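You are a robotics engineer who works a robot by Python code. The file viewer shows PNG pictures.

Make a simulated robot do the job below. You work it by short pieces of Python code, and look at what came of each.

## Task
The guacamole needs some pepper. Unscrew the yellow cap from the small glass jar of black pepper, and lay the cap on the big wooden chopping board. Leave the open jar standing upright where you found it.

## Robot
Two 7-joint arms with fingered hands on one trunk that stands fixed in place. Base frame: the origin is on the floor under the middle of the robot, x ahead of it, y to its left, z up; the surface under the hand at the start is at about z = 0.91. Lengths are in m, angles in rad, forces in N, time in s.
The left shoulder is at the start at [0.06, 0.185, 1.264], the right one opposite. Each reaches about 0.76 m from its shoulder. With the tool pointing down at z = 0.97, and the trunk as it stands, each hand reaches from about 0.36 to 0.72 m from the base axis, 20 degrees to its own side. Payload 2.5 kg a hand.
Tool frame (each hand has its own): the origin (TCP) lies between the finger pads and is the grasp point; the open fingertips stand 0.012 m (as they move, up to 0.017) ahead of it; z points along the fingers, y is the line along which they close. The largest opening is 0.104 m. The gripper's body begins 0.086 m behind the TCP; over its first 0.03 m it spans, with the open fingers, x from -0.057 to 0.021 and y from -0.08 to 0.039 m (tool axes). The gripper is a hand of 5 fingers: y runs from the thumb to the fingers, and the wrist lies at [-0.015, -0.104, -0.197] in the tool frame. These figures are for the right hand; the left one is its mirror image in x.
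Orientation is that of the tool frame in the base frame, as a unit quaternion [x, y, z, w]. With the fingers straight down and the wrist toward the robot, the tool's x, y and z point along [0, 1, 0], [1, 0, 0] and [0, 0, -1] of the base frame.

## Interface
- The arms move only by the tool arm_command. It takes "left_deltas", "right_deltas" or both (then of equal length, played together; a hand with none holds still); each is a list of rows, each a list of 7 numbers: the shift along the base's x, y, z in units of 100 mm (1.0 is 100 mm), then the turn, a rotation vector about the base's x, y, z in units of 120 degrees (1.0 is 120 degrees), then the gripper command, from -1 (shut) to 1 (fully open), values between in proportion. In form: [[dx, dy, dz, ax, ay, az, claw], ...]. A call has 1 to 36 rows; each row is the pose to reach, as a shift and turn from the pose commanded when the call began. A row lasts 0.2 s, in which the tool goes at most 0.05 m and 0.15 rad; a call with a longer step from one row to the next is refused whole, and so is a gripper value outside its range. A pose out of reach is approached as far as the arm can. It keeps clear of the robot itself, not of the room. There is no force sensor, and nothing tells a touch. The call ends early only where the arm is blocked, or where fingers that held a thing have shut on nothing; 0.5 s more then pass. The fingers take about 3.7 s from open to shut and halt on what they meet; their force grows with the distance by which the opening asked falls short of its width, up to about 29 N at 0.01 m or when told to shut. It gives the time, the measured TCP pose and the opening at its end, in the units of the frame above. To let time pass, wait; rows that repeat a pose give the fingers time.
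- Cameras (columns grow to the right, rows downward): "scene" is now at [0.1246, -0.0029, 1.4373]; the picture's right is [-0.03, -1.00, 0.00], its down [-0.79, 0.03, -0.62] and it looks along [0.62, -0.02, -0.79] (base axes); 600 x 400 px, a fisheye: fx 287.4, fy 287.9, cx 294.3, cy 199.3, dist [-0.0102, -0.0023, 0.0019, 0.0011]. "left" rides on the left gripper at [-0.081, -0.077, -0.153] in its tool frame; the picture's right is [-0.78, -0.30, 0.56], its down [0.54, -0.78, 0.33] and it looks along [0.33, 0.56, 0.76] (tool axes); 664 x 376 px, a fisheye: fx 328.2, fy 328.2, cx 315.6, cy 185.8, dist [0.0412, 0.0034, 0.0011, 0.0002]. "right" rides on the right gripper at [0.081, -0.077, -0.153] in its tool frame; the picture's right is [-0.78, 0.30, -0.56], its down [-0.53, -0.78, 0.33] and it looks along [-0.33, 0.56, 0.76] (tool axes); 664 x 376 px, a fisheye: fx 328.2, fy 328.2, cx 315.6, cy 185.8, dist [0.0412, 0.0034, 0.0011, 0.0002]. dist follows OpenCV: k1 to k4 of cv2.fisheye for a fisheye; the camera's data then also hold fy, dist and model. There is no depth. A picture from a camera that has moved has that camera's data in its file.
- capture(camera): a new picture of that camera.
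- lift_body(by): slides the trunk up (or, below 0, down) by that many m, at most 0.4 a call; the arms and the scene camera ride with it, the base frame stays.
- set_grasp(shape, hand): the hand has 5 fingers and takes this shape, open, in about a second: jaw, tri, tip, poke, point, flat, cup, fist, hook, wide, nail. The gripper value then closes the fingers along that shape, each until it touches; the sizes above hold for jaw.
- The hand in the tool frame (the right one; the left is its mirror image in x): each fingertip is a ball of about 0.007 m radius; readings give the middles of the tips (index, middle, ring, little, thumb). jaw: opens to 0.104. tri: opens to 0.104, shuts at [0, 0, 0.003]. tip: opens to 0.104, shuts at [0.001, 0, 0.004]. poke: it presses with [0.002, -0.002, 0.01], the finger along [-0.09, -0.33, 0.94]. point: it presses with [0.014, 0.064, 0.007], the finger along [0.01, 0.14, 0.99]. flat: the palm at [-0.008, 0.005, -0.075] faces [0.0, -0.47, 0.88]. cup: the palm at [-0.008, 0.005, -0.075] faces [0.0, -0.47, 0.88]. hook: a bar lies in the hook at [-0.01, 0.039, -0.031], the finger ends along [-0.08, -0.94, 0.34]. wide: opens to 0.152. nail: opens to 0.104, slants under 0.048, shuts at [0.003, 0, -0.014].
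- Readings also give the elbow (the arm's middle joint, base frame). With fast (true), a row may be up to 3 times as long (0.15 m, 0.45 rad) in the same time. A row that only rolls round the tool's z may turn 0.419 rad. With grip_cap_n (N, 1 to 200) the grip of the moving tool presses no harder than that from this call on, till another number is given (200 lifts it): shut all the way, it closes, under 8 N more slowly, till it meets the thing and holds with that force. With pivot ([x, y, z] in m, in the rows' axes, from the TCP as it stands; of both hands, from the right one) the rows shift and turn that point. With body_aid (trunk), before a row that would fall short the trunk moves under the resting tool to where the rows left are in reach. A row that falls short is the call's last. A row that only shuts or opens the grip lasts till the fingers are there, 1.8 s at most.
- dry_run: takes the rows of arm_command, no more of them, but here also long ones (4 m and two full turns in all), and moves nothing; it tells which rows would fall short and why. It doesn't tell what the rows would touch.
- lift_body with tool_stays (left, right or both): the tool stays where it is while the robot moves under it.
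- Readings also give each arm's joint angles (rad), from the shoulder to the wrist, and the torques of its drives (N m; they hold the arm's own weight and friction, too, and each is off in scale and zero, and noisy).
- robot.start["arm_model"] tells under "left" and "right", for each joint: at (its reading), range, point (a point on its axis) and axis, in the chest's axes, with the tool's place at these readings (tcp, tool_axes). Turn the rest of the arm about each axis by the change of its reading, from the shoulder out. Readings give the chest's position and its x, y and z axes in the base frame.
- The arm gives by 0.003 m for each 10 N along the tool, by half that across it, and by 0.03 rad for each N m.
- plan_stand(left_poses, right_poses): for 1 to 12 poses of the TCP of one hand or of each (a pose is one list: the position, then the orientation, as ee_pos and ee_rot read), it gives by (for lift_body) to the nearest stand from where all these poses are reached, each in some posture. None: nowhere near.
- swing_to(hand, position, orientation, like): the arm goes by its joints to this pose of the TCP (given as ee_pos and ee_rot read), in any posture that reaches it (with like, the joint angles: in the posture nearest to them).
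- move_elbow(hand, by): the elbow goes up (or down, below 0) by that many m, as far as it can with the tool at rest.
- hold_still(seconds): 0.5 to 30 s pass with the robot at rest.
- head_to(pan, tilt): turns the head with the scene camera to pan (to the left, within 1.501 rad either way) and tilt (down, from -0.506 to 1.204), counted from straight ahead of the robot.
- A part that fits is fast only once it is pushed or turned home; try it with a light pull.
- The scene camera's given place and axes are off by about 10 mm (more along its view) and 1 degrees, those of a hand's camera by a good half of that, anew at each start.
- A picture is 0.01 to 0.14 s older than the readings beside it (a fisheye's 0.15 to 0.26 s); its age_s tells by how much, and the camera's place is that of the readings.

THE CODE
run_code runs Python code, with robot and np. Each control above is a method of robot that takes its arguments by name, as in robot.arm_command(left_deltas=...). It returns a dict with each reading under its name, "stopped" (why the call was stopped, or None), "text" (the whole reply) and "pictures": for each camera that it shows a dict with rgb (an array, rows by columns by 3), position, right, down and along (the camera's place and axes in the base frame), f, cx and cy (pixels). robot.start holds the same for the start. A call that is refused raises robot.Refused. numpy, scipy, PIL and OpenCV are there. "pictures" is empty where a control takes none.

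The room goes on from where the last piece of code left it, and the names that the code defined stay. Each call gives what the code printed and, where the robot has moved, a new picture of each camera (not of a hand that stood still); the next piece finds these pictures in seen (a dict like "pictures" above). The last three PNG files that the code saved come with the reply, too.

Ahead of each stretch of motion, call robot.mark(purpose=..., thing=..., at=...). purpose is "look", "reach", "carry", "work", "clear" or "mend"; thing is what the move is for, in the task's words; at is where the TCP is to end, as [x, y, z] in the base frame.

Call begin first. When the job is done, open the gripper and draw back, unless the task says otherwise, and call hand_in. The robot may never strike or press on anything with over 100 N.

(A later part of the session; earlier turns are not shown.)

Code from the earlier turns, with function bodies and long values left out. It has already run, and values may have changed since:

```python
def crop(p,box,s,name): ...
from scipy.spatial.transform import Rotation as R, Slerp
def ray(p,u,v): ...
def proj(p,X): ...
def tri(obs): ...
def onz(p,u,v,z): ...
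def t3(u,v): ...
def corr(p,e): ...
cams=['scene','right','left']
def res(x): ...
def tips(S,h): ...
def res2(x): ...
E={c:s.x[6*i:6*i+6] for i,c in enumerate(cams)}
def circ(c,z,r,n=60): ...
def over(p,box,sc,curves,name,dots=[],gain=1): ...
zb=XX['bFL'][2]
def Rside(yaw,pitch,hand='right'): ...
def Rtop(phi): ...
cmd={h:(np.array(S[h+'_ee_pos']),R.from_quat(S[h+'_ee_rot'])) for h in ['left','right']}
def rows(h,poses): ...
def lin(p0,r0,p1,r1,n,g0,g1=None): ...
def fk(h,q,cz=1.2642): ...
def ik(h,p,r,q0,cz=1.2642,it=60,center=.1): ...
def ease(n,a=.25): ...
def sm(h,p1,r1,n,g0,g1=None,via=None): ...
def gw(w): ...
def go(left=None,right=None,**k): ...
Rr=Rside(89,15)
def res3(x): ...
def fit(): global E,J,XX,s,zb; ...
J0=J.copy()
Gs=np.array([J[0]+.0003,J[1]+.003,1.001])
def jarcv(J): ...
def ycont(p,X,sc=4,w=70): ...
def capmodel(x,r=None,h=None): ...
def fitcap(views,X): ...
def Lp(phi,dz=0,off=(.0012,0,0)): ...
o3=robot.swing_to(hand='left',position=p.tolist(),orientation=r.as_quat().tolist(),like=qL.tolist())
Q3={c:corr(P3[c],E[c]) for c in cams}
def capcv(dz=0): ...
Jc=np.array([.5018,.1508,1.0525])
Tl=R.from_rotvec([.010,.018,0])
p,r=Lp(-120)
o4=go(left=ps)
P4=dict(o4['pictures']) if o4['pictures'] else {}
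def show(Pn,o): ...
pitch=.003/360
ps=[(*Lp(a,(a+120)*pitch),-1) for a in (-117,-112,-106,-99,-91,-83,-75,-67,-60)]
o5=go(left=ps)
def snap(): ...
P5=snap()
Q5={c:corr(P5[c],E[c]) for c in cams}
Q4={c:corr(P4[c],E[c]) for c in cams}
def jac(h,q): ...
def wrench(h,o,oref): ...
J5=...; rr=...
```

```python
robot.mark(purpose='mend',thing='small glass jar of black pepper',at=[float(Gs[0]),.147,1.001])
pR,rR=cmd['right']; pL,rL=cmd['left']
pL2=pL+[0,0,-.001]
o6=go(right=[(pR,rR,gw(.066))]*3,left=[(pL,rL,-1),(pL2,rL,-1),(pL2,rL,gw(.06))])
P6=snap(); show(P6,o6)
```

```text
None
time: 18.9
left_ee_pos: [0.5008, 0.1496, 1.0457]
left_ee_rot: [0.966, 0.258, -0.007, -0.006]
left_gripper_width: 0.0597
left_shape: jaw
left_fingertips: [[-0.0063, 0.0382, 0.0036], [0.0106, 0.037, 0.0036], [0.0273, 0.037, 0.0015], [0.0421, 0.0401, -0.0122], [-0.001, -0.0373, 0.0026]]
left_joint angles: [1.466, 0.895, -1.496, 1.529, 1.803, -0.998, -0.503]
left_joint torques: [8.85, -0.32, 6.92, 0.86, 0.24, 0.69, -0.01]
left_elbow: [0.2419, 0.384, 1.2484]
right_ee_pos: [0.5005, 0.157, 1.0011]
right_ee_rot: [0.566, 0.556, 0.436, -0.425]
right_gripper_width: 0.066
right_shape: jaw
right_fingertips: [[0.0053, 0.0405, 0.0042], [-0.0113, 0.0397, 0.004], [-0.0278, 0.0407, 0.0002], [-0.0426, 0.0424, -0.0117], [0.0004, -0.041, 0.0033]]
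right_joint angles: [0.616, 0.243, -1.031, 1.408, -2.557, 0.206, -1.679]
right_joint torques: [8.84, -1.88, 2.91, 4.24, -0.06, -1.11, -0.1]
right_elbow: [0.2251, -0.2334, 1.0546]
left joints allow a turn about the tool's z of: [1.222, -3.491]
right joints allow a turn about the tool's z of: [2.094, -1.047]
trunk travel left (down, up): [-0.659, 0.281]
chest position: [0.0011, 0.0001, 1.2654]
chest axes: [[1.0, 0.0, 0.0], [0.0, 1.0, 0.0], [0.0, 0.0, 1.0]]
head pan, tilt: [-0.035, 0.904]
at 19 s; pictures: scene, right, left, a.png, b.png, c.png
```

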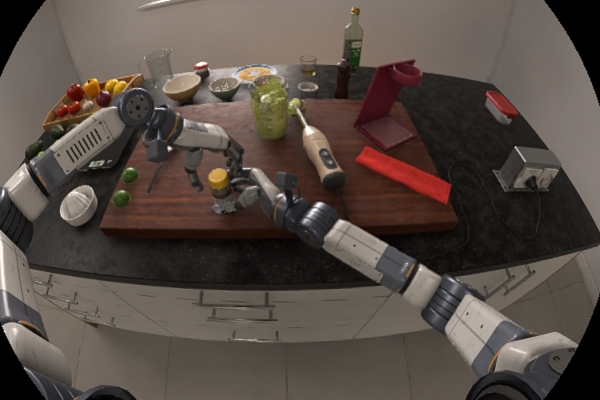

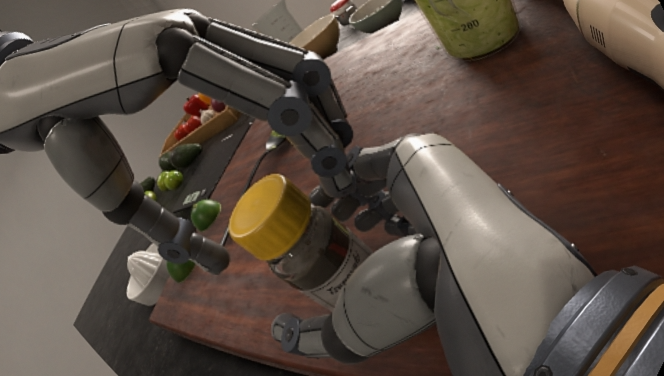

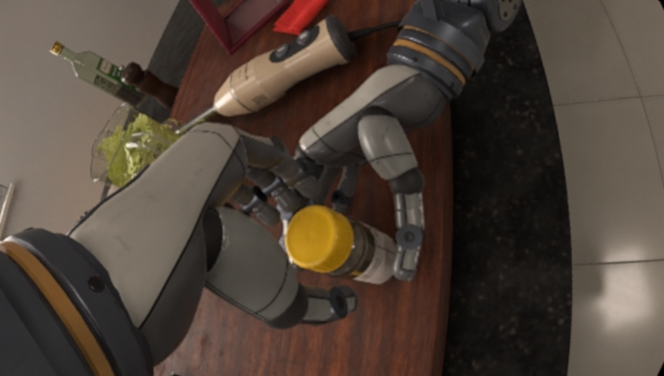

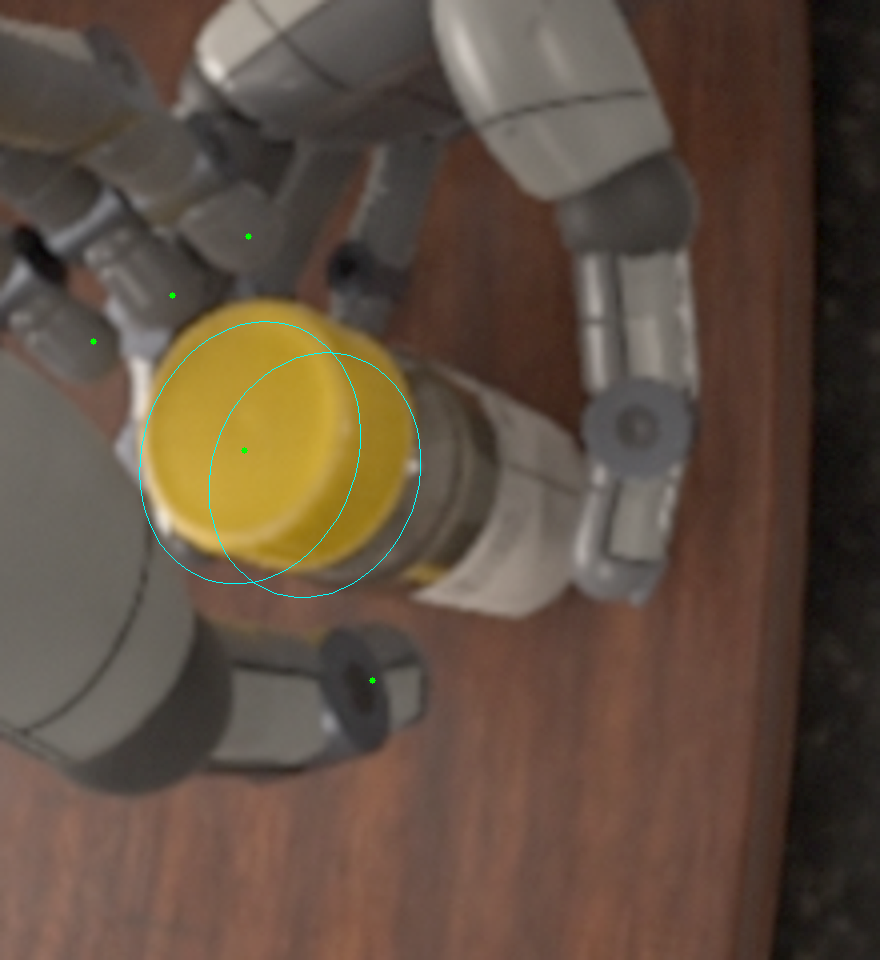

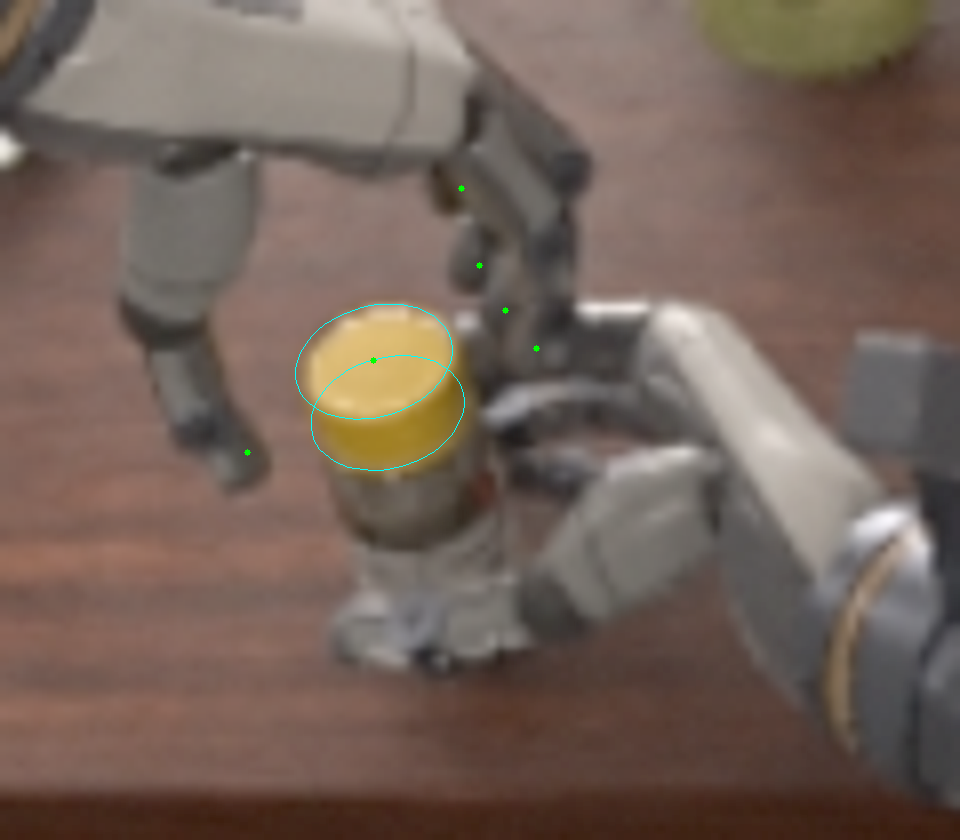

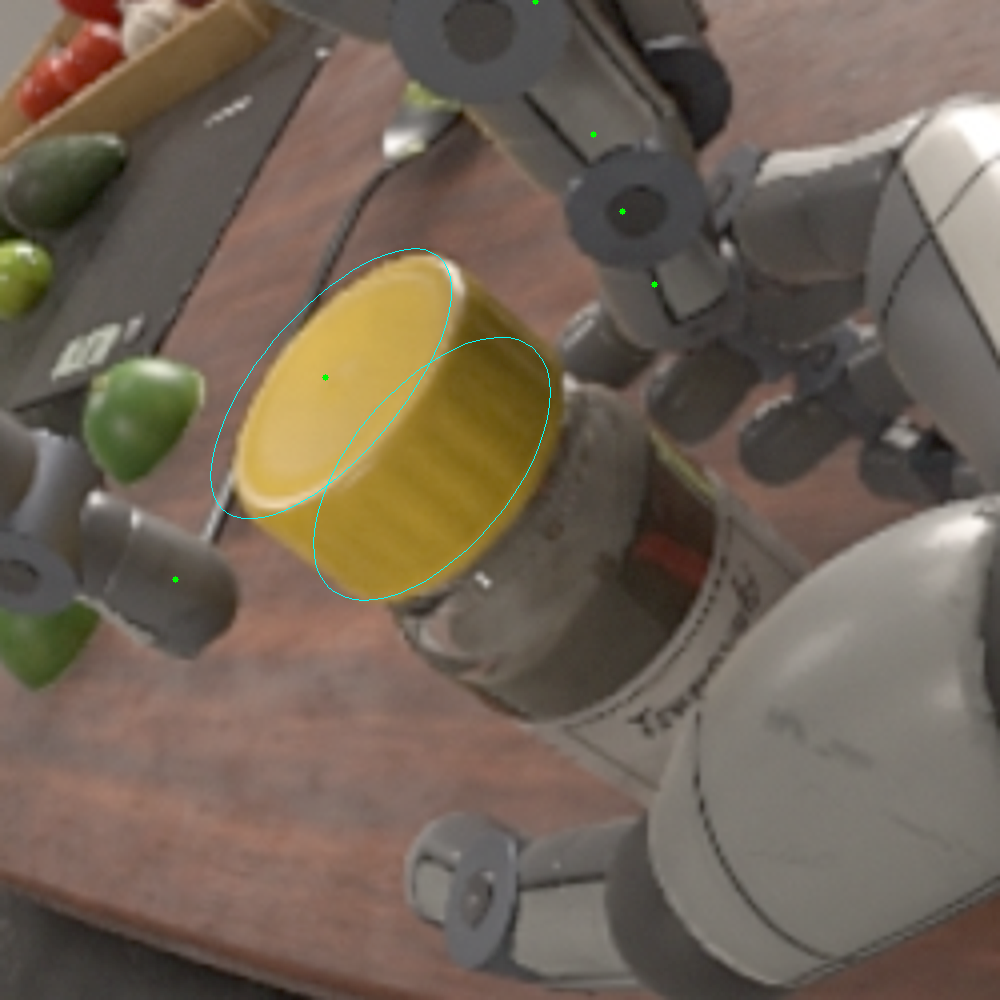

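```python
Q6={c:corr(P6[c],E[c]) for c in cams}
o_=[(Q6['left'],(250+247/4-.5,130+422/4-.5)),(Q6['scene'],(170+384/8-.5,130+364/8-.5)),(Q6['right'],(170+351/4-.5,110+383/4-.5))]
J6,rr=tri(o_);print(J6,rr)
for p,uv in o_: print(onz(p,*uv,1.0516))
print(fitcap(list(Q6.values()),J6))
print(tips(o6,'right'))
over(Q6['left'],(250,130,470,370),4,jarcv(J6),'a.png',dots=[*tips(o6,'right')],gain=1.5)
over(Q6['right'],(170,130,420,376),4,jarcv(J6),'c.png',dots=[*tips(o6,'right')],gain=1.5)
# finger joints of the holding hand in the earlier states
print('thumb IP o5',tri([(Q5['left'],(330+447/8-.5,190+507/8-.5)),(Q5['right'],(280+150/8-.5,190+852/8-.5))]))
def l3(u,v): return (270+u/5-.5,130+v/5-.5)
for n,a,b in [('tIP',(651,481),(893,925)),('iPIP',(303,705),(1032,512)),('iDIP',(425,780),(958,585)),('iMCP',(160,490),(1215,420))]:
    print(n,tri([(Q3['left'],l3(*a)),(Q3['right'],t3(*b))]))
print(tips(o3,'right'))
```

```text
[0.5015 0.1473 1.0517] [array([1.2, 1.5]), array([ 0.5, -0.1]), array([-0.9, -1. ])]
[0.5026 0.1464 1.0516]
[0.5013 0.1482 1.0516]
[0.5008 0.1463 1.0516]
(array([ 0.5004,  0.1478,  1.053 , -0.0065, -0.0521,  0.0189,  0.0178]), np.float64(1.7224023633984422))
[[0.5411 0.1616 1.0053]
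 [0.5403 0.1571 0.9893]
 [0.5411 0.1492 0.9743]
 [0.5426 0.1338 0.9631]
 [0.4596 0.1611 1.0005]]
thumb IP o5 (array([0.4678, 0.1473, 1.0178]), [array([1.2, 0. ]), array([ 0.1, -1.5])])
tIP (array([0.4658, 0.1401, 1.015 ]), [array([ 1.2, -0.8]), array([ 1. , -2.6])])
iPIP (array([0.5355, 0.1254, 1.0272]), [array([ 1.8, -0.3]), array([ 0.8, -3. ])])
iDIP (array([0.5307, 0.148 , 1.0182]), [array([ 1. , -0.3]), array([ 0.5, -1.5])])
iMCP (array([0.5262, 0.0814, 1.0419]), [array([ 1.6, -0.1]), array([ 0.8, -3.5])])
[[0.5245 0.1615 1.0078]
 [0.5255 0.1569 0.9904]
 [0.5261 0.1489 0.9754]
 [0.52   0.1328 0.964 ]
 [0.4768 0.1603 1.0013]]
at 19 s; pictures: a.png, c.png
```

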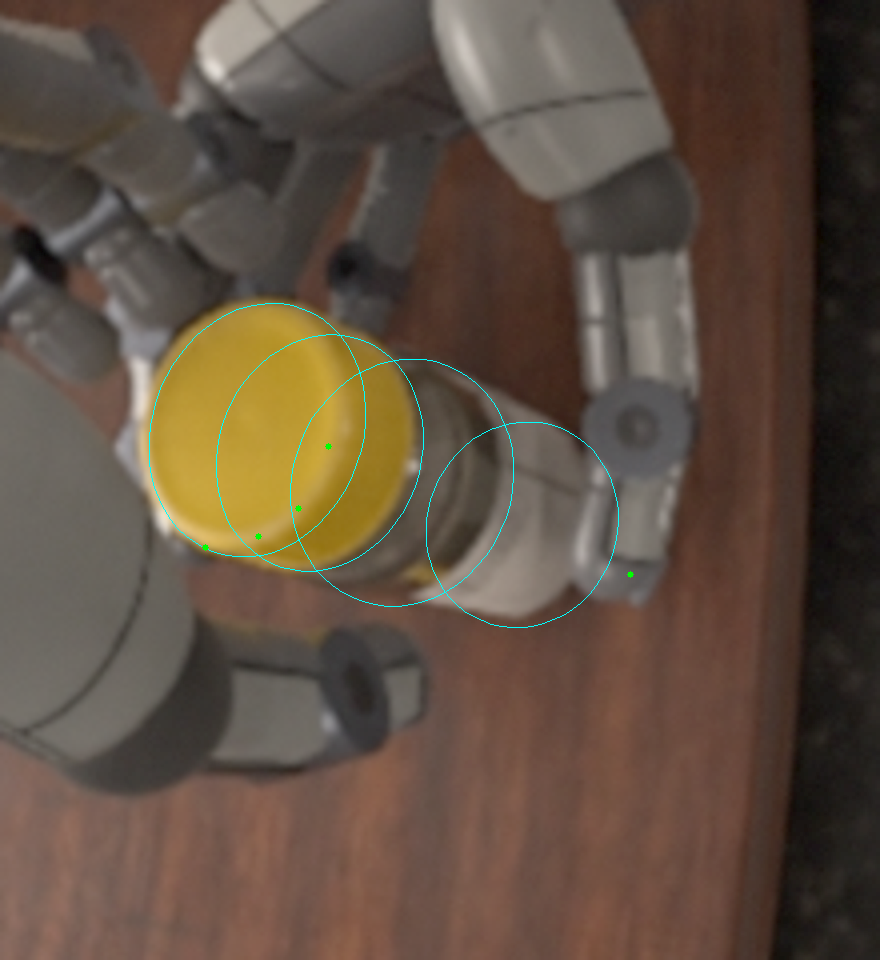

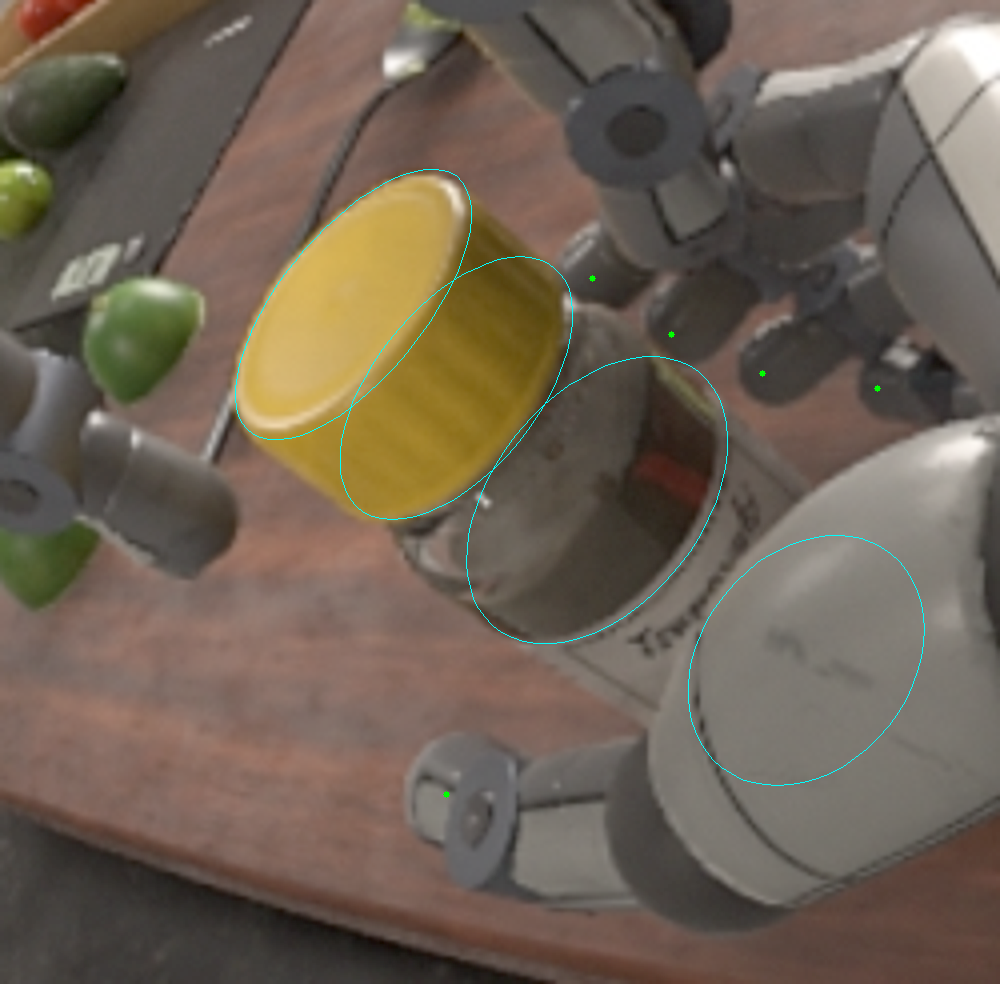

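```python
Jc=np.array([.5015,.1468,1.052]); Tl=R.from_rotvec([0,.008,0]); ax=Tl.apply([0,0,1])
Gs=np.array([.5012,.1445,1.001])
robot.mark(purpose='mend',thing='small glass jar of black pepper',at=Gs.tolist())
pr=sm('right',Gs,Rr,5,gw(.066),gw(.06)); pr+=[(Gs,Rr,gw(w)) for w in (.057,.054,.051,.048)]+[(Gs,Rr,-1)]
pl_=sm('left',*Lp(-120),9,gw(.06),gw(.054)); pl_+=[pl_[-1]]
o7=go(right=pr,left=pl_)
P7=snap(); show(P7,o7); print(tips(o7,'right'))
```

```text
None
time: 22.3
left_ee_pos: [0.5007, 0.1465, 1.0451]
left_ee_rot: [0.967, -0.256, -0.006, 0.001]
left_gripper_width: 0.0542
left_shape: jaw
left_fingertips: [[-0.0065, 0.0337, 0.0042], [0.0115, 0.0341, 0.0048], [0.0269, 0.0351, 0.0011], [0.0422, 0.0365, -0.0118], [0.0002, -0.0357, 0.0024]]
left_joint angles: [1.468, 0.443, -1.401, 0.731, 2.054, -1.733, -1.751]
left_joint torques: [10.67, -0.65, 4.08, 1.16, 0.59, -0.07, 0.0]
left_elbow: [0.3116, 0.2829, 1.2401]
right_ee_pos: [0.5019, 0.1434, 1.0028]
right_ee_rot: [0.566, 0.557, 0.436, -0.424]
right_gripper_width: 0.0312
right_shape: jaw
right_fingertips: [[0.0065, 0.0248, 0.0034], [-0.0116, 0.0238, 0.0038], [-0.0268, 0.0215, -0.0001], [-0.0423, 0.0194, -0.0117], [0.0004, -0.0278, 0.0032]]
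right_joint angles: [0.625, 0.284, -1.044, 1.435, -2.532, 0.199, -1.676]
right_joint torques: [8.64, -1.93, 2.71, 3.99, -0.01, -1.16, -0.09]
right_elbow: [0.2213, -0.2423, 1.0559]
left joints allow a turn about the tool's z of: [0.349, -4.538]
right joints allow a turn about the tool's z of: [2.094, -1.047]
trunk travel left (down, up): [-0.659, 0.281]
chest position: [-0.0005, -0.0004, 1.2636]
chest axes: [[1.0, 0.0, -0.0001], [0.0, 1.0, 0.0], [0.0001, 0.0, 1.0]]
head pan, tilt: [-0.035, 0.904]
[[0.5268 0.1479 1.0083]
 [0.5258 0.1436 0.9907]
 [0.5234 0.1359 0.9771]
 [0.5211 0.1207 0.9651]
 [0.4742 0.1472 1.0022]]
at 22 s; pictures: scene, right, left, a.png, b.png, c.png
```

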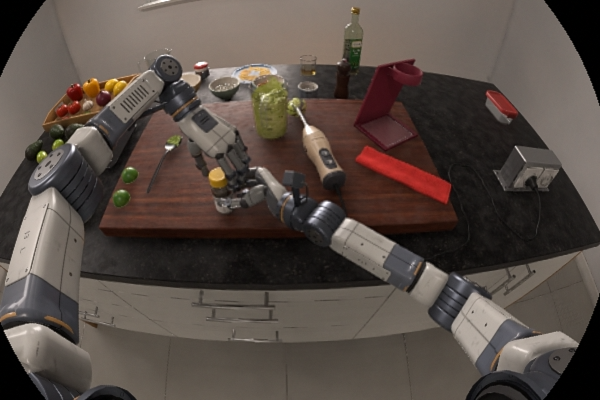

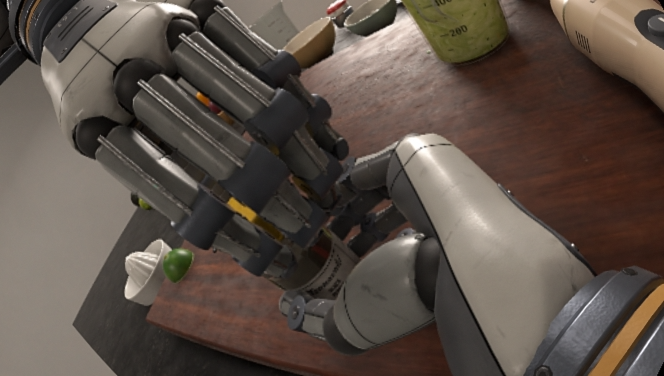

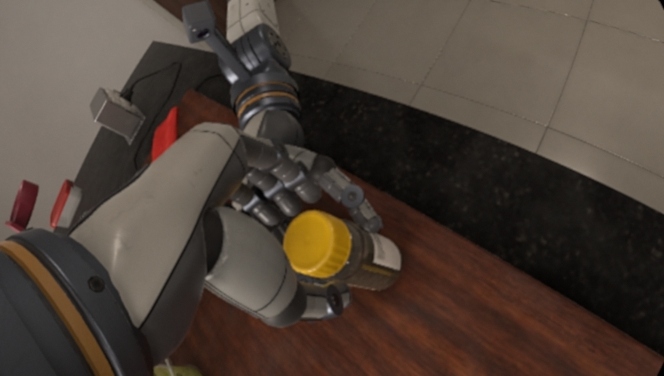

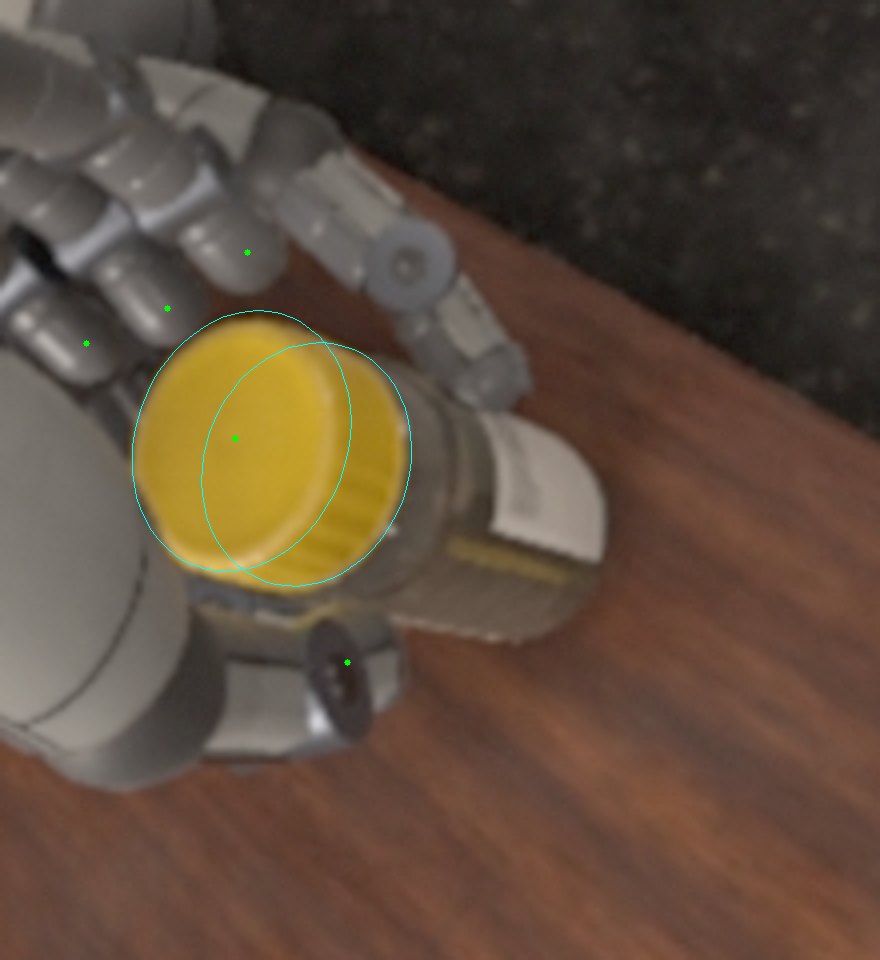

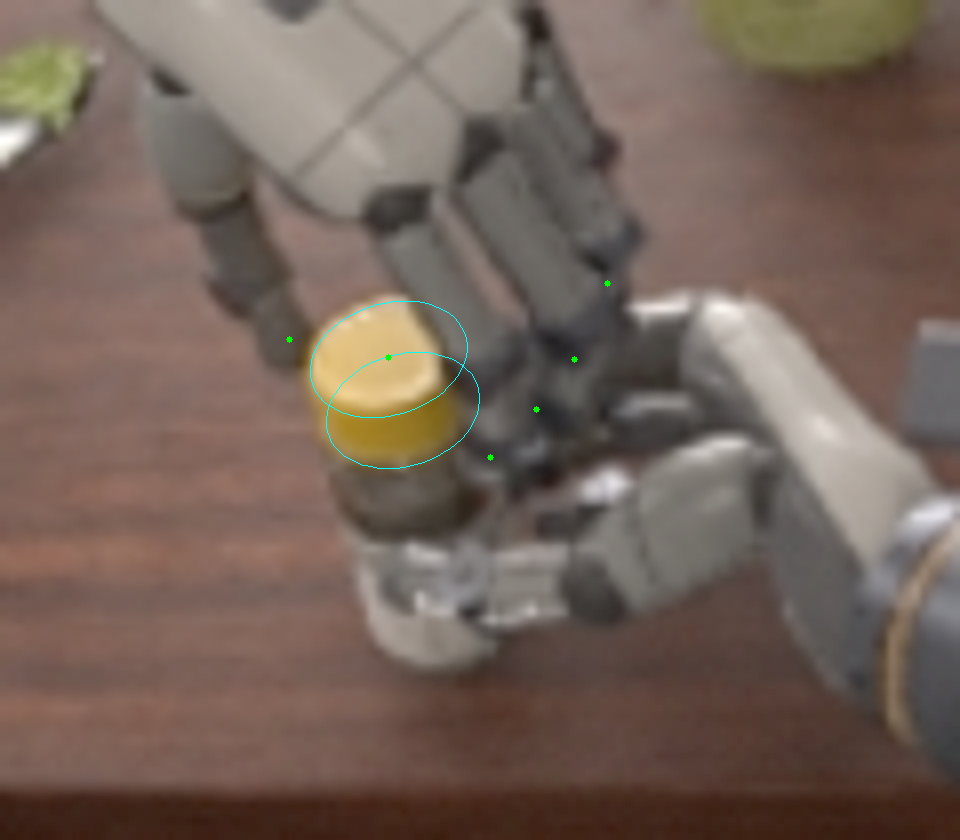

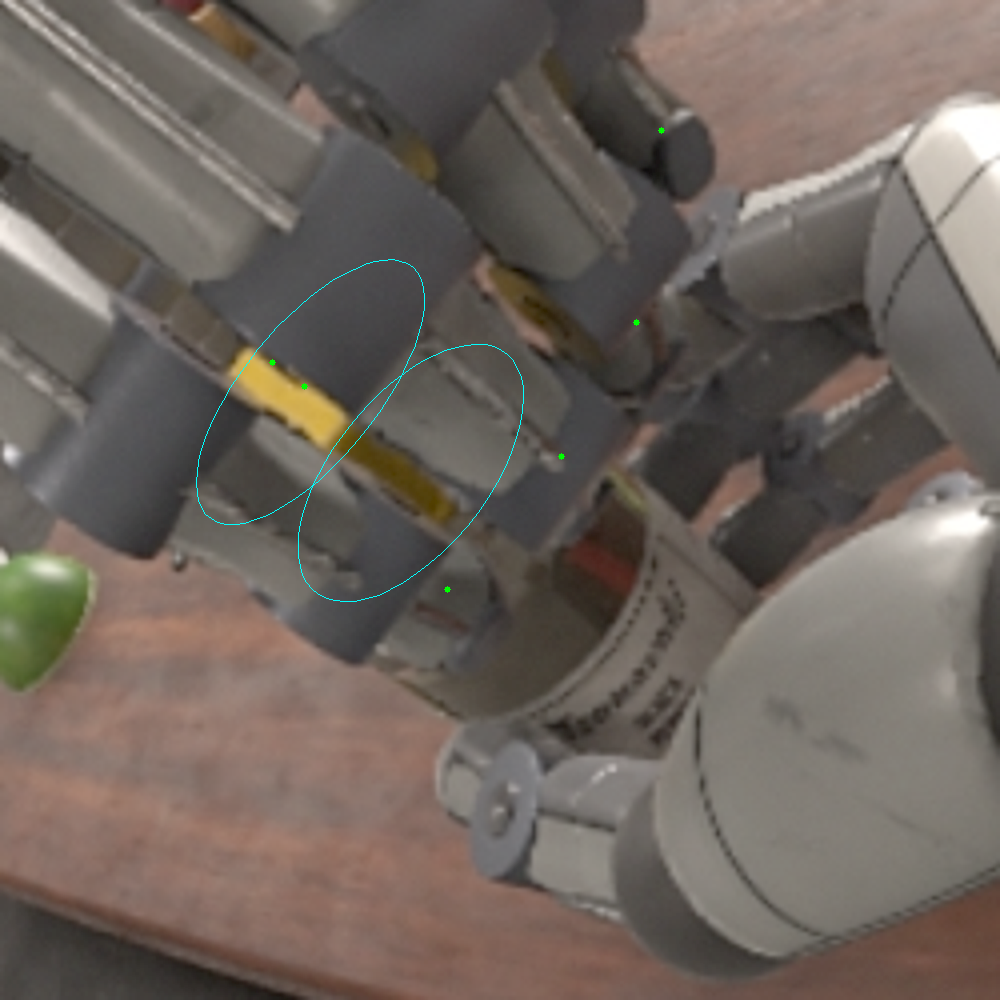

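```python
Jc=np.array([.502,.1475,1.0525]); Tl=R.from_rotvec([0,.012,0]); ax=Tl.apply([0,0,1])
robot.mark(purpose='work',thing='yellow cap',at=Lp(135,255*pitch)[0].tolist())
ps=[(*Lp(-120),gw(.05)),(*Lp(-120),-1)]+[(*Lp(a,0),-1) for a in (-119,-117,-114,-110,-105,-100,-95,-90)]
o8=go(left=ps)
P8=snap(); show(P8,o8); print(tips(o8,'right'))
```

```text
None
time: 25.9
left_ee_pos: [0.5016, 0.1491, 1.0458]
left_ee_rot: [1.0, -0.005, -0.006, 0.0]
left_gripper_width: 0.0265
left_shape: jaw
left_fingertips: [[-0.0065, 0.0228, 0.0042], [0.0108, 0.0215, 0.0048], [0.0274, 0.0176, -0.0006], [0.0425, 0.0189, -0.012], [-0.0004, -0.023, 0.0015]]
left_joint angles: [1.431, 0.712, -1.401, 1.166, 2.042, -1.347, -1.192]
left_joint torques: [10.56, -1.06, 6.81, 1.5, 0.99, 0.33, 0.3]
left_elbow: [0.2753, 0.3447, 1.2373]
right_ee_pos: [0.5012, 0.1445, 1.0018]
right_ee_rot: [0.563, 0.558, 0.433, -0.428]
right_gripper_width: 0.0298
right_shape: jaw
right_fingertips: [[0.0056, 0.0238, 0.0054], [-0.0116, 0.0238, 0.0038], [-0.027, 0.022, 0.001], [-0.0423, 0.0194, -0.0117], [-0.0005, -0.0255, 0.0033]]
right_joint angles: [0.641, 0.293, -1.065, 1.433, -2.512, 0.187, -1.672]
right_joint torques: [7.97, -2.1, 3.13, 3.64, -0.14, -0.73, -0.11]
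right_elbow: [0.2244, -0.2483, 1.0597]
left joints allow a turn about the tool's z of: [0.698, -4.014]
trunk travel left (down, up): [-0.659, 0.281]
chest position: [-0.0006, -0.0004, 1.2639]
chest axes: [[1.0, 0.0, -0.0001], [0.0, 1.0, 0.0], [0.0001, 0.0, 1.0]]
head pan, tilt: [-0.035, 0.904]
[[0.5251 0.1509 1.0058]
 [0.525  0.1449 0.9896]
 [0.5232 0.1383 0.9755]
 [0.5204 0.1221 0.964 ]
 [0.4757 0.1478 1.0004]]
at 26 s; pictures: scene, left, a.png, b.png, c.png
```

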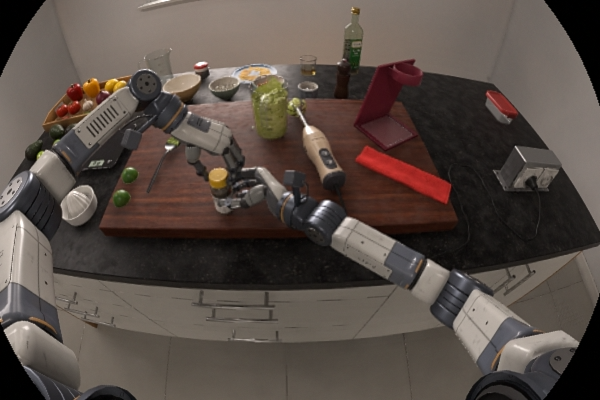

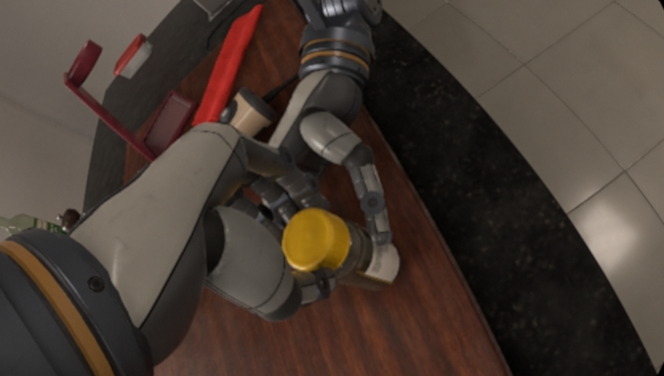

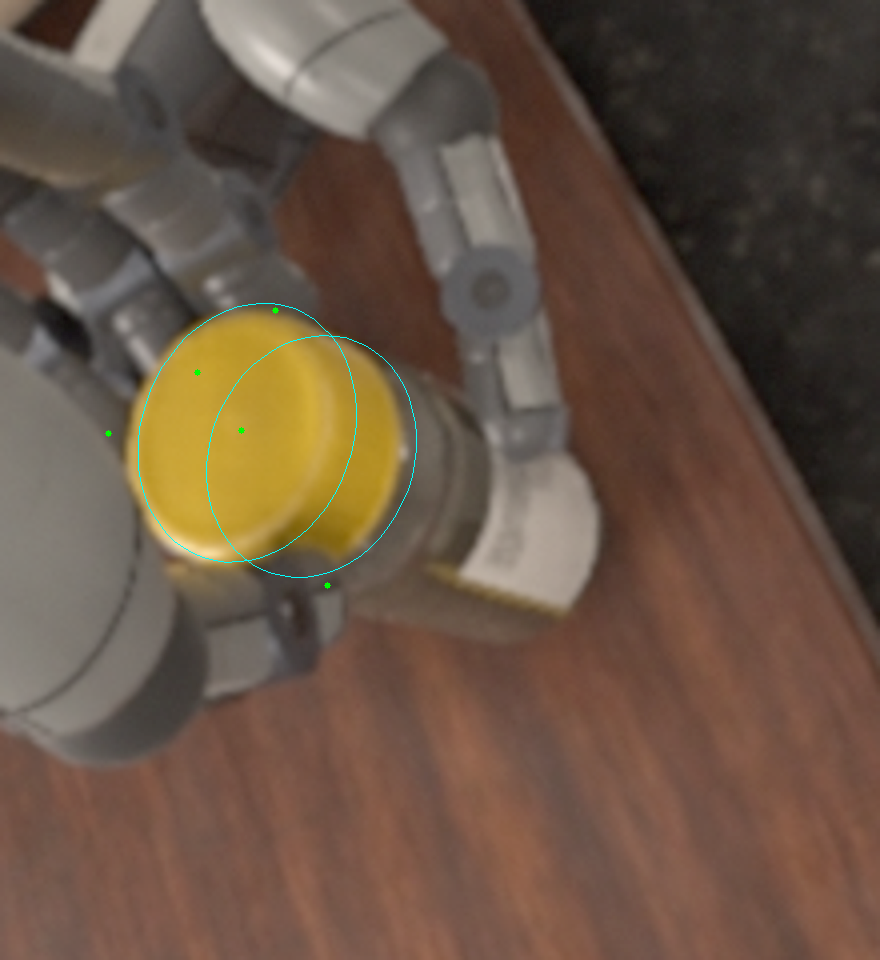

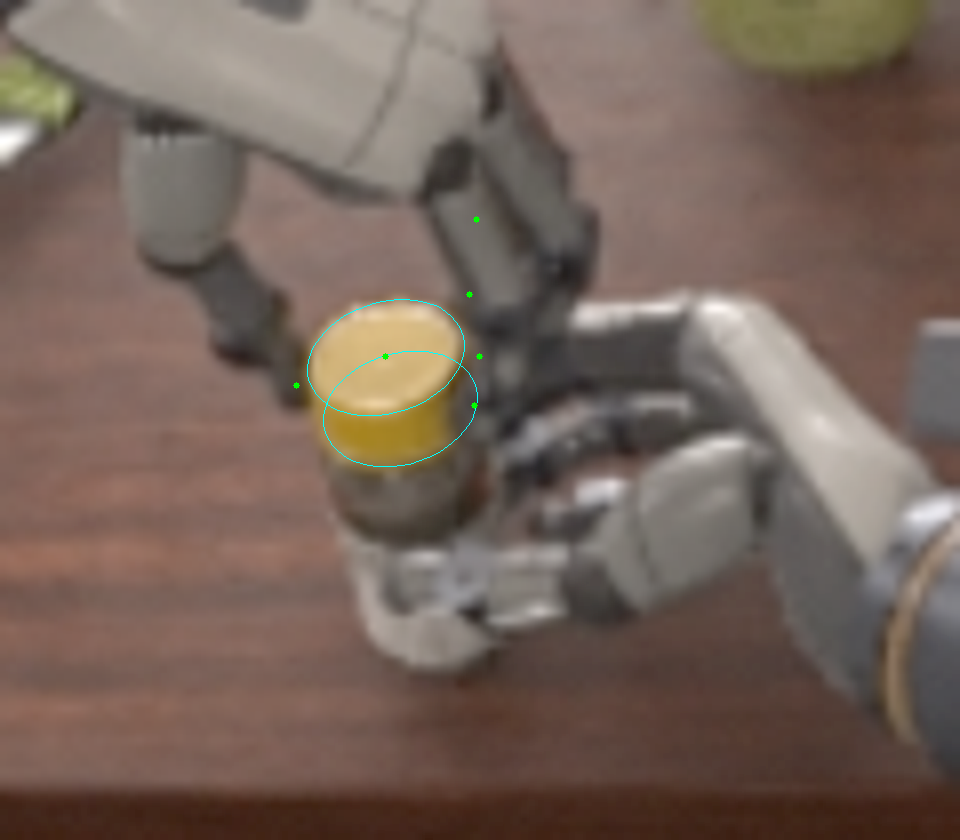

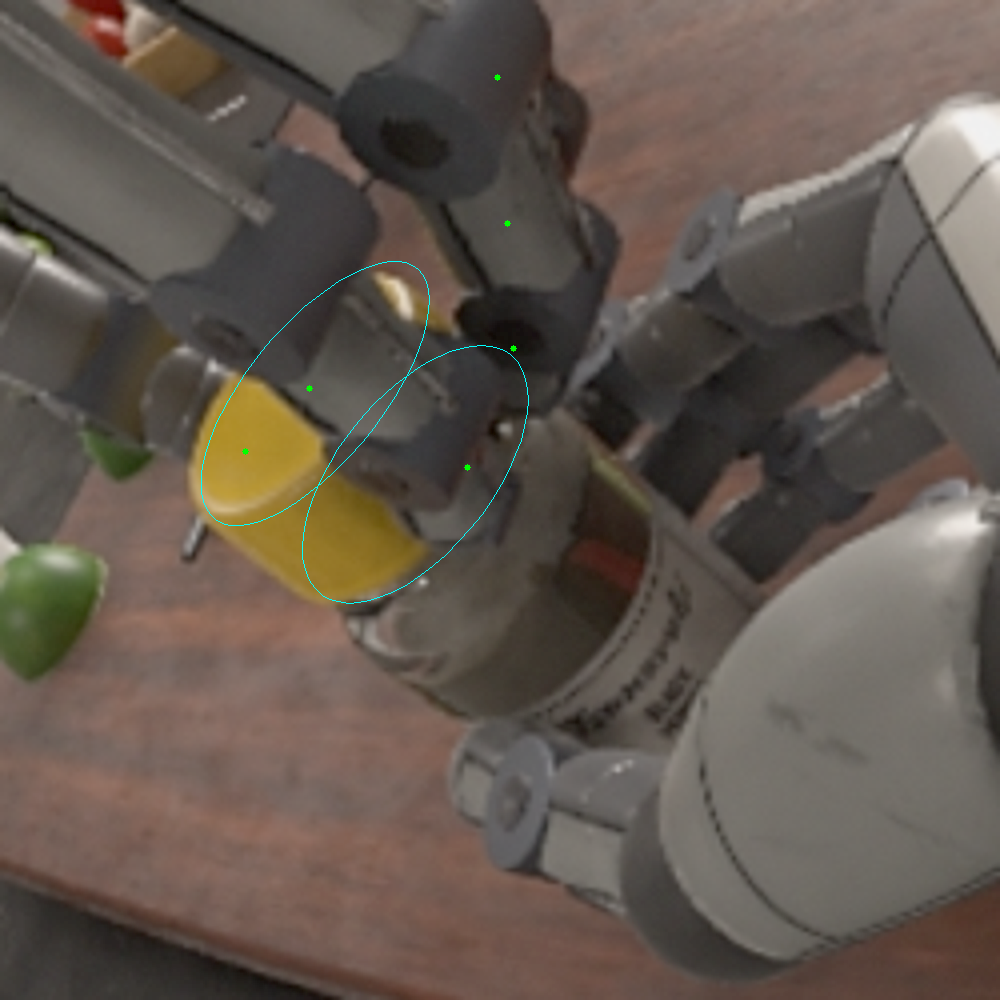

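```python
Jc=np.array([.5015,.148,1.0525])
angs=np.r_[np.linspace(-84,131,27),135]
ps=[(*Lp(a,(a+100)*pitch),-1) for a in angs]
d=robot.dry_run(left_deltas=rows('left',ps)); print(d['text'])
if d['text'].startswith('every'):
    o9=go(left=ps)
    P9=snap(); show(P9,o9); print(tips(o9,'right'))
```

```text
every row is in reach
left fingertips at the last pose, as now bent (base frame): [[0.491, 0.17, 1.044], [0.48, 0.156, 1.044], [0.471, 0.142, 1.048], [0.459, 0.133, 1.06], [0.519, 0.133, 1.046]]
None
time: 32.0
left_ee_pos: [0.5017, 0.1477, 1.0477]
left_ee_rot: [-0.383, 0.924, 0.003, -0.005]
left_gripper_width: 0.0276
left_shape: jaw
left_fingertips: [[-0.0042, 0.0237, 0.0045], [0.0111, 0.0209, 0.0033], [0.0274, 0.0176, -0.0006], [0.0425, 0.0189, -0.012], [-0.0023, -0.0228, 0.0032]]
left_joint angles: [1.662, -0.009, -2.082, 0.531, 1.859, -2.025, 2.796]
left_joint torques: [11.85, -0.3, 1.94, -2.56, -0.42, -0.19, 0.15]
left_elbow: [0.3301, 0.1642, 1.2799]
right_ee_pos: [0.5004, 0.1433, 1.0019]
right_ee_rot: [0.566, 0.557, 0.435, -0.426]
right_gripper_width: 0.0303
right_shape: jaw
right_fingertips: [[0.0063, 0.0244, 0.0035], [-0.0101, 0.0243, 0.0045], [-0.0279, 0.0208, 0.0004], [-0.0423, 0.0194, -0.0117], [-0.0002, -0.0266, 0.003]]
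right_joint angles: [0.627, 0.284, -1.045, 1.435, -2.525, 0.201, -1.677]
right_joint torques: [7.6, -1.4, 2.37, 4.14, -0.06, -0.98, -0.12]
right_elbow: [0.2237, -0.2435, 1.055]
left joints allow a turn about the tool's z of: [2.793, 0.0]
trunk travel left (down, up): [-0.659, 0.281]
chest position: [-0.0008, -0.0004, 1.2638]
chest axes: [[1.0, 0.0, 0.0002], [0.0, 1.0, 0.0], [-0.0002, 0.0, 1.0]]
head pan, tilt: [-0.035, 0.904]
[[0.5249 0.1479 1.0071]
 [0.5248 0.1446 0.991 ]
 [0.5211 0.1361 0.9749]
 [0.5195 0.1207 0.9641]
 [0.4739 0.1466 1.0009]]
at 32 s; pictures: scene, left, a.png, b.png, c.png
```

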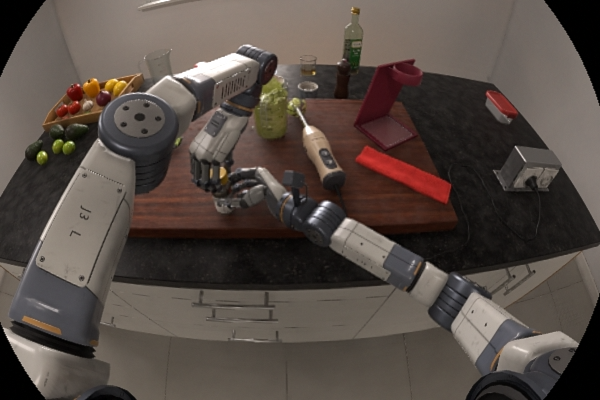

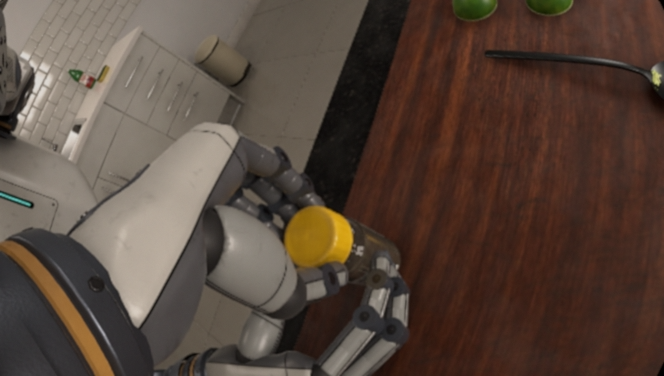

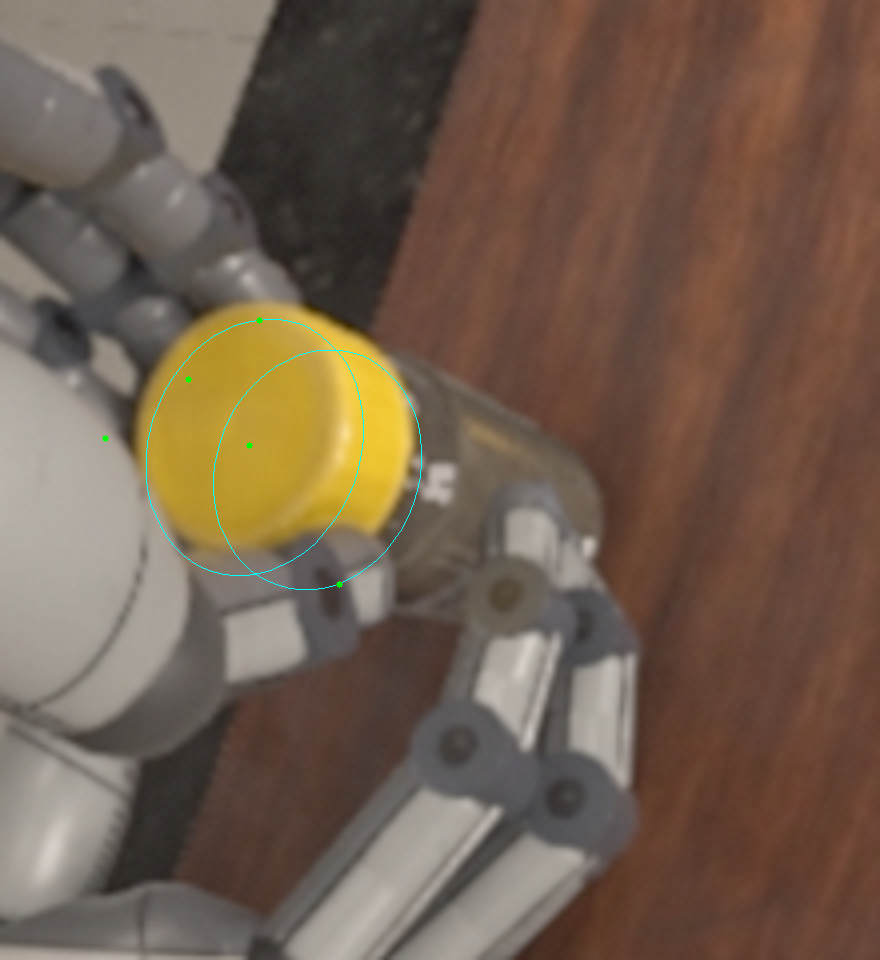

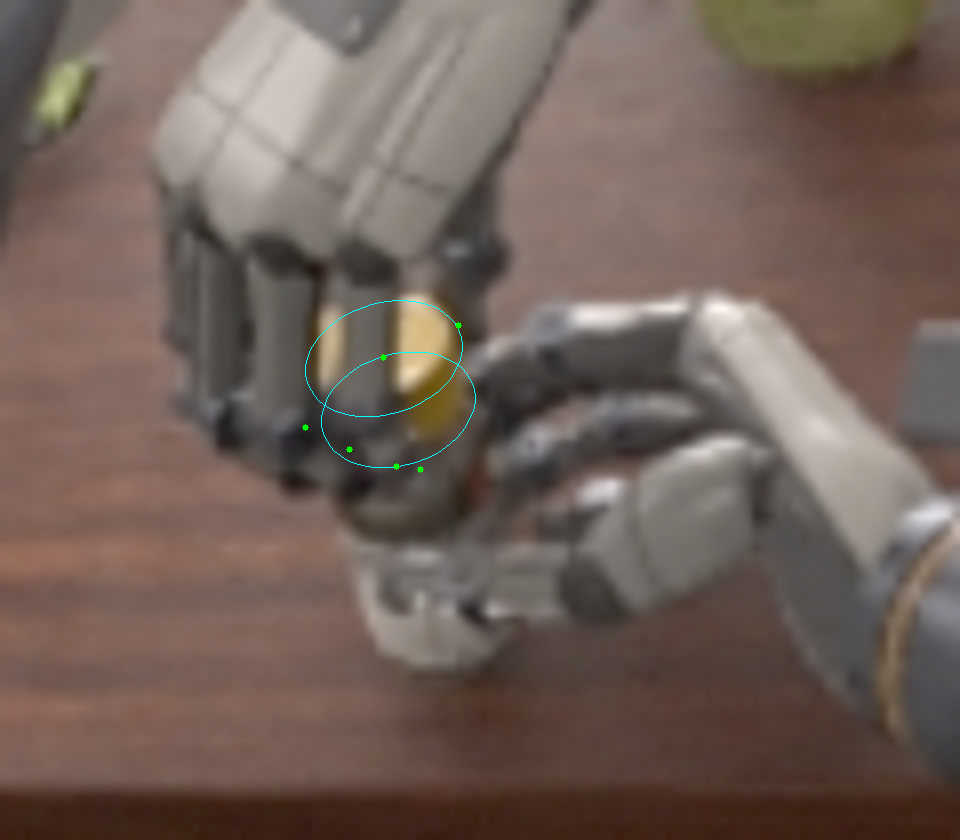

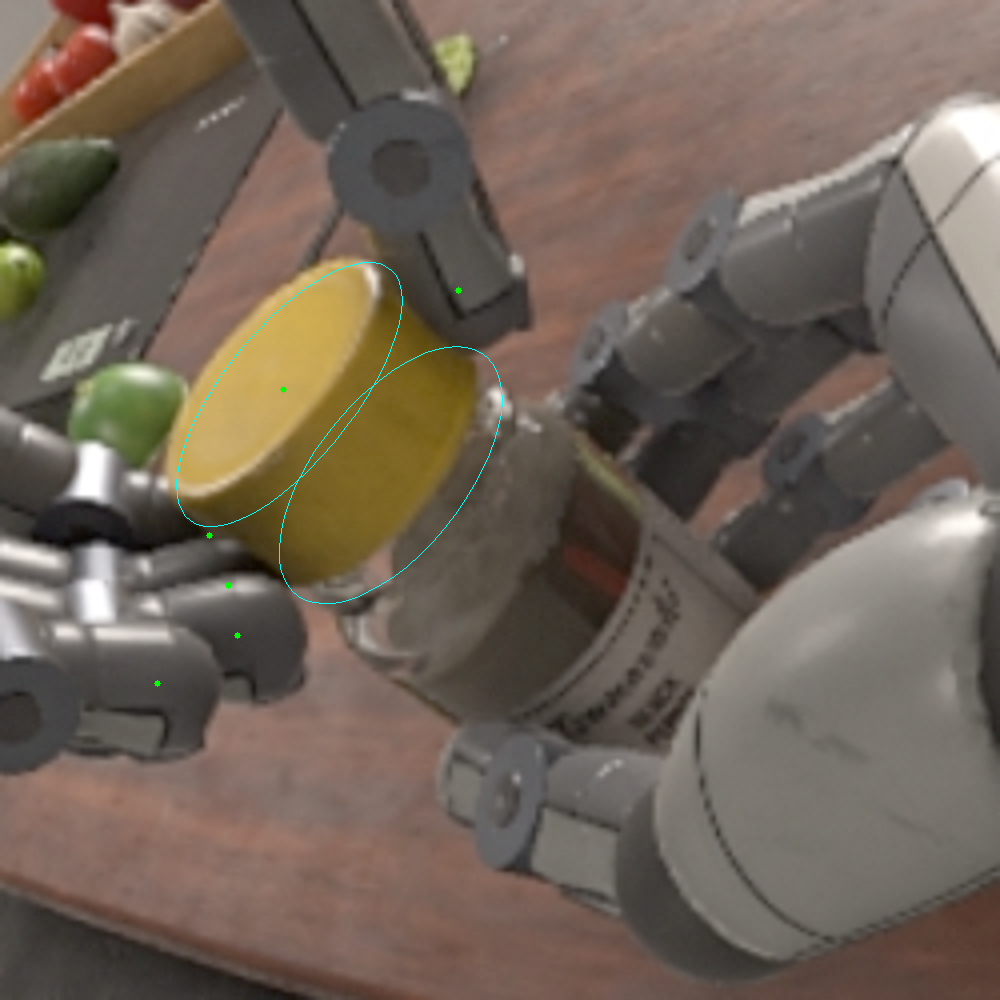

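```python
pL,rL=cmd['left']
for st in (8,15,21.25):
    ps=[(pL,Tl*Rtop(a),gw(.052)) for a in np.arange(135-st,-120.1,-st)]
    print(st,len(ps),robot.dry_run(left_deltas=rows('left',ps))['text'])
```

```text
8 31 every row is in reach
left fingertips at the last pose, as now bent (base frame): [[0.489, 0.128, 1.044], [0.504, 0.125, 1.045], [0.521, 0.123, 1.048], [0.534, 0.115, 1.06], [0.509, 0.171, 1.045]]
15 17 every row is in reach
left fingertips at the last pose, as now bent (base frame): [[0.487, 0.13, 1.044], [0.501, 0.125, 1.045], [0.517, 0.121, 1.048], [0.529, 0.111, 1.06], [0.512, 0.17, 1.045]]
21.25 12 every row is in reach
left fingertips at the last pose, as now bent (base frame): [[0.487, 0.13, 1.044], [0.501, 0.125, 1.045], [0.517, 0.121, 1.048], [0.529, 0.111, 1.06], [0.512, 0.17, 1.045]]
at 32 s; pictures: scene
```

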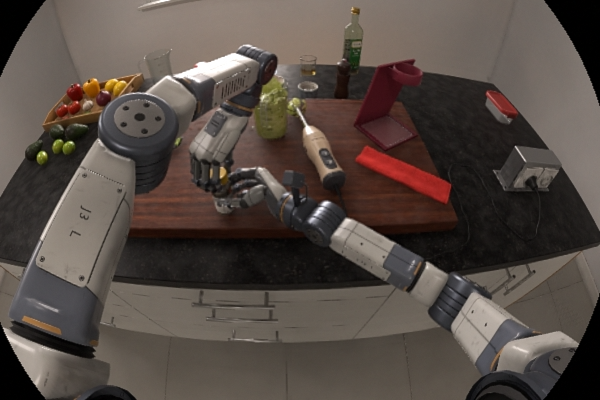

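```python
robot.mark(purpose='work',thing='yellow cap',at=pL.tolist())
ps=[(pL,rL,gw(.056))]+[(pL,Tl*Rtop(135-250*t),gw(.056)) for t in ease(18,.2)]
o10=go(left=ps)
P10=snap(); show(P10,o10)
```

```text
None
time: 37.1
left_ee_pos: [0.5027, 0.1485, 1.0489]
left_ee_rot: [0.976, -0.22, -0.006, 0.003]
left_gripper_width: 0.0558
left_shape: jaw
left_fingertips: [[-0.0057, 0.0353, 0.0039], [0.0111, 0.035, 0.0036], [0.0273, 0.0359, 0.0003], [0.0429, 0.0385, -0.0116], [-0.0002, -0.0359, 0.0036]]
left_joint angles: [1.536, 0.478, -1.58, 0.766, 2.211, -1.641, -1.712]
left_joint torques: [11.12, -0.86, 4.48, 0.22, 0.5, -0.09, 0.0]
left_elbow: [0.3076, 0.2912, 1.2577]
right_ee_pos: [0.5003, 0.1431, 1.002]
right_ee_rot: [0.567, 0.557, 0.434, -0.425]
right_gripper_width: 0.0303
right_shape: jaw
right_fingertips: [[0.0063, 0.0244, 0.0035], [-0.0109, 0.0244, 0.0048], [-0.0279, 0.0208, 0.0004], [-0.0423, 0.0194, -0.0117], [-0.0002, -0.0266, 0.003]]
right_joint angles: [0.623, 0.284, -1.044, 1.435, -2.527, 0.199, -1.677]
right_joint torques: [8.6, -0.85, 2.63, 3.48, -0.06, -0.8, -0.11]
right_elbow: [0.2224, -0.24, 1.0548]
left joints allow a turn about the tool's z of: [0.349, -4.363]
trunk travel left (down, up): [-0.659, 0.281]
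chest position: [-0.0004, -0.0015, 1.2648]
chest axes: [[1.0, 0.0, 0.0001], [0.0, 1.0, 0.0002], [-0.0001, -0.0002, 1.0]]
head pan, tilt: [-0.035, 0.904]
at 37 s; pictures: scene, left, a.png, b.png, c.png
```

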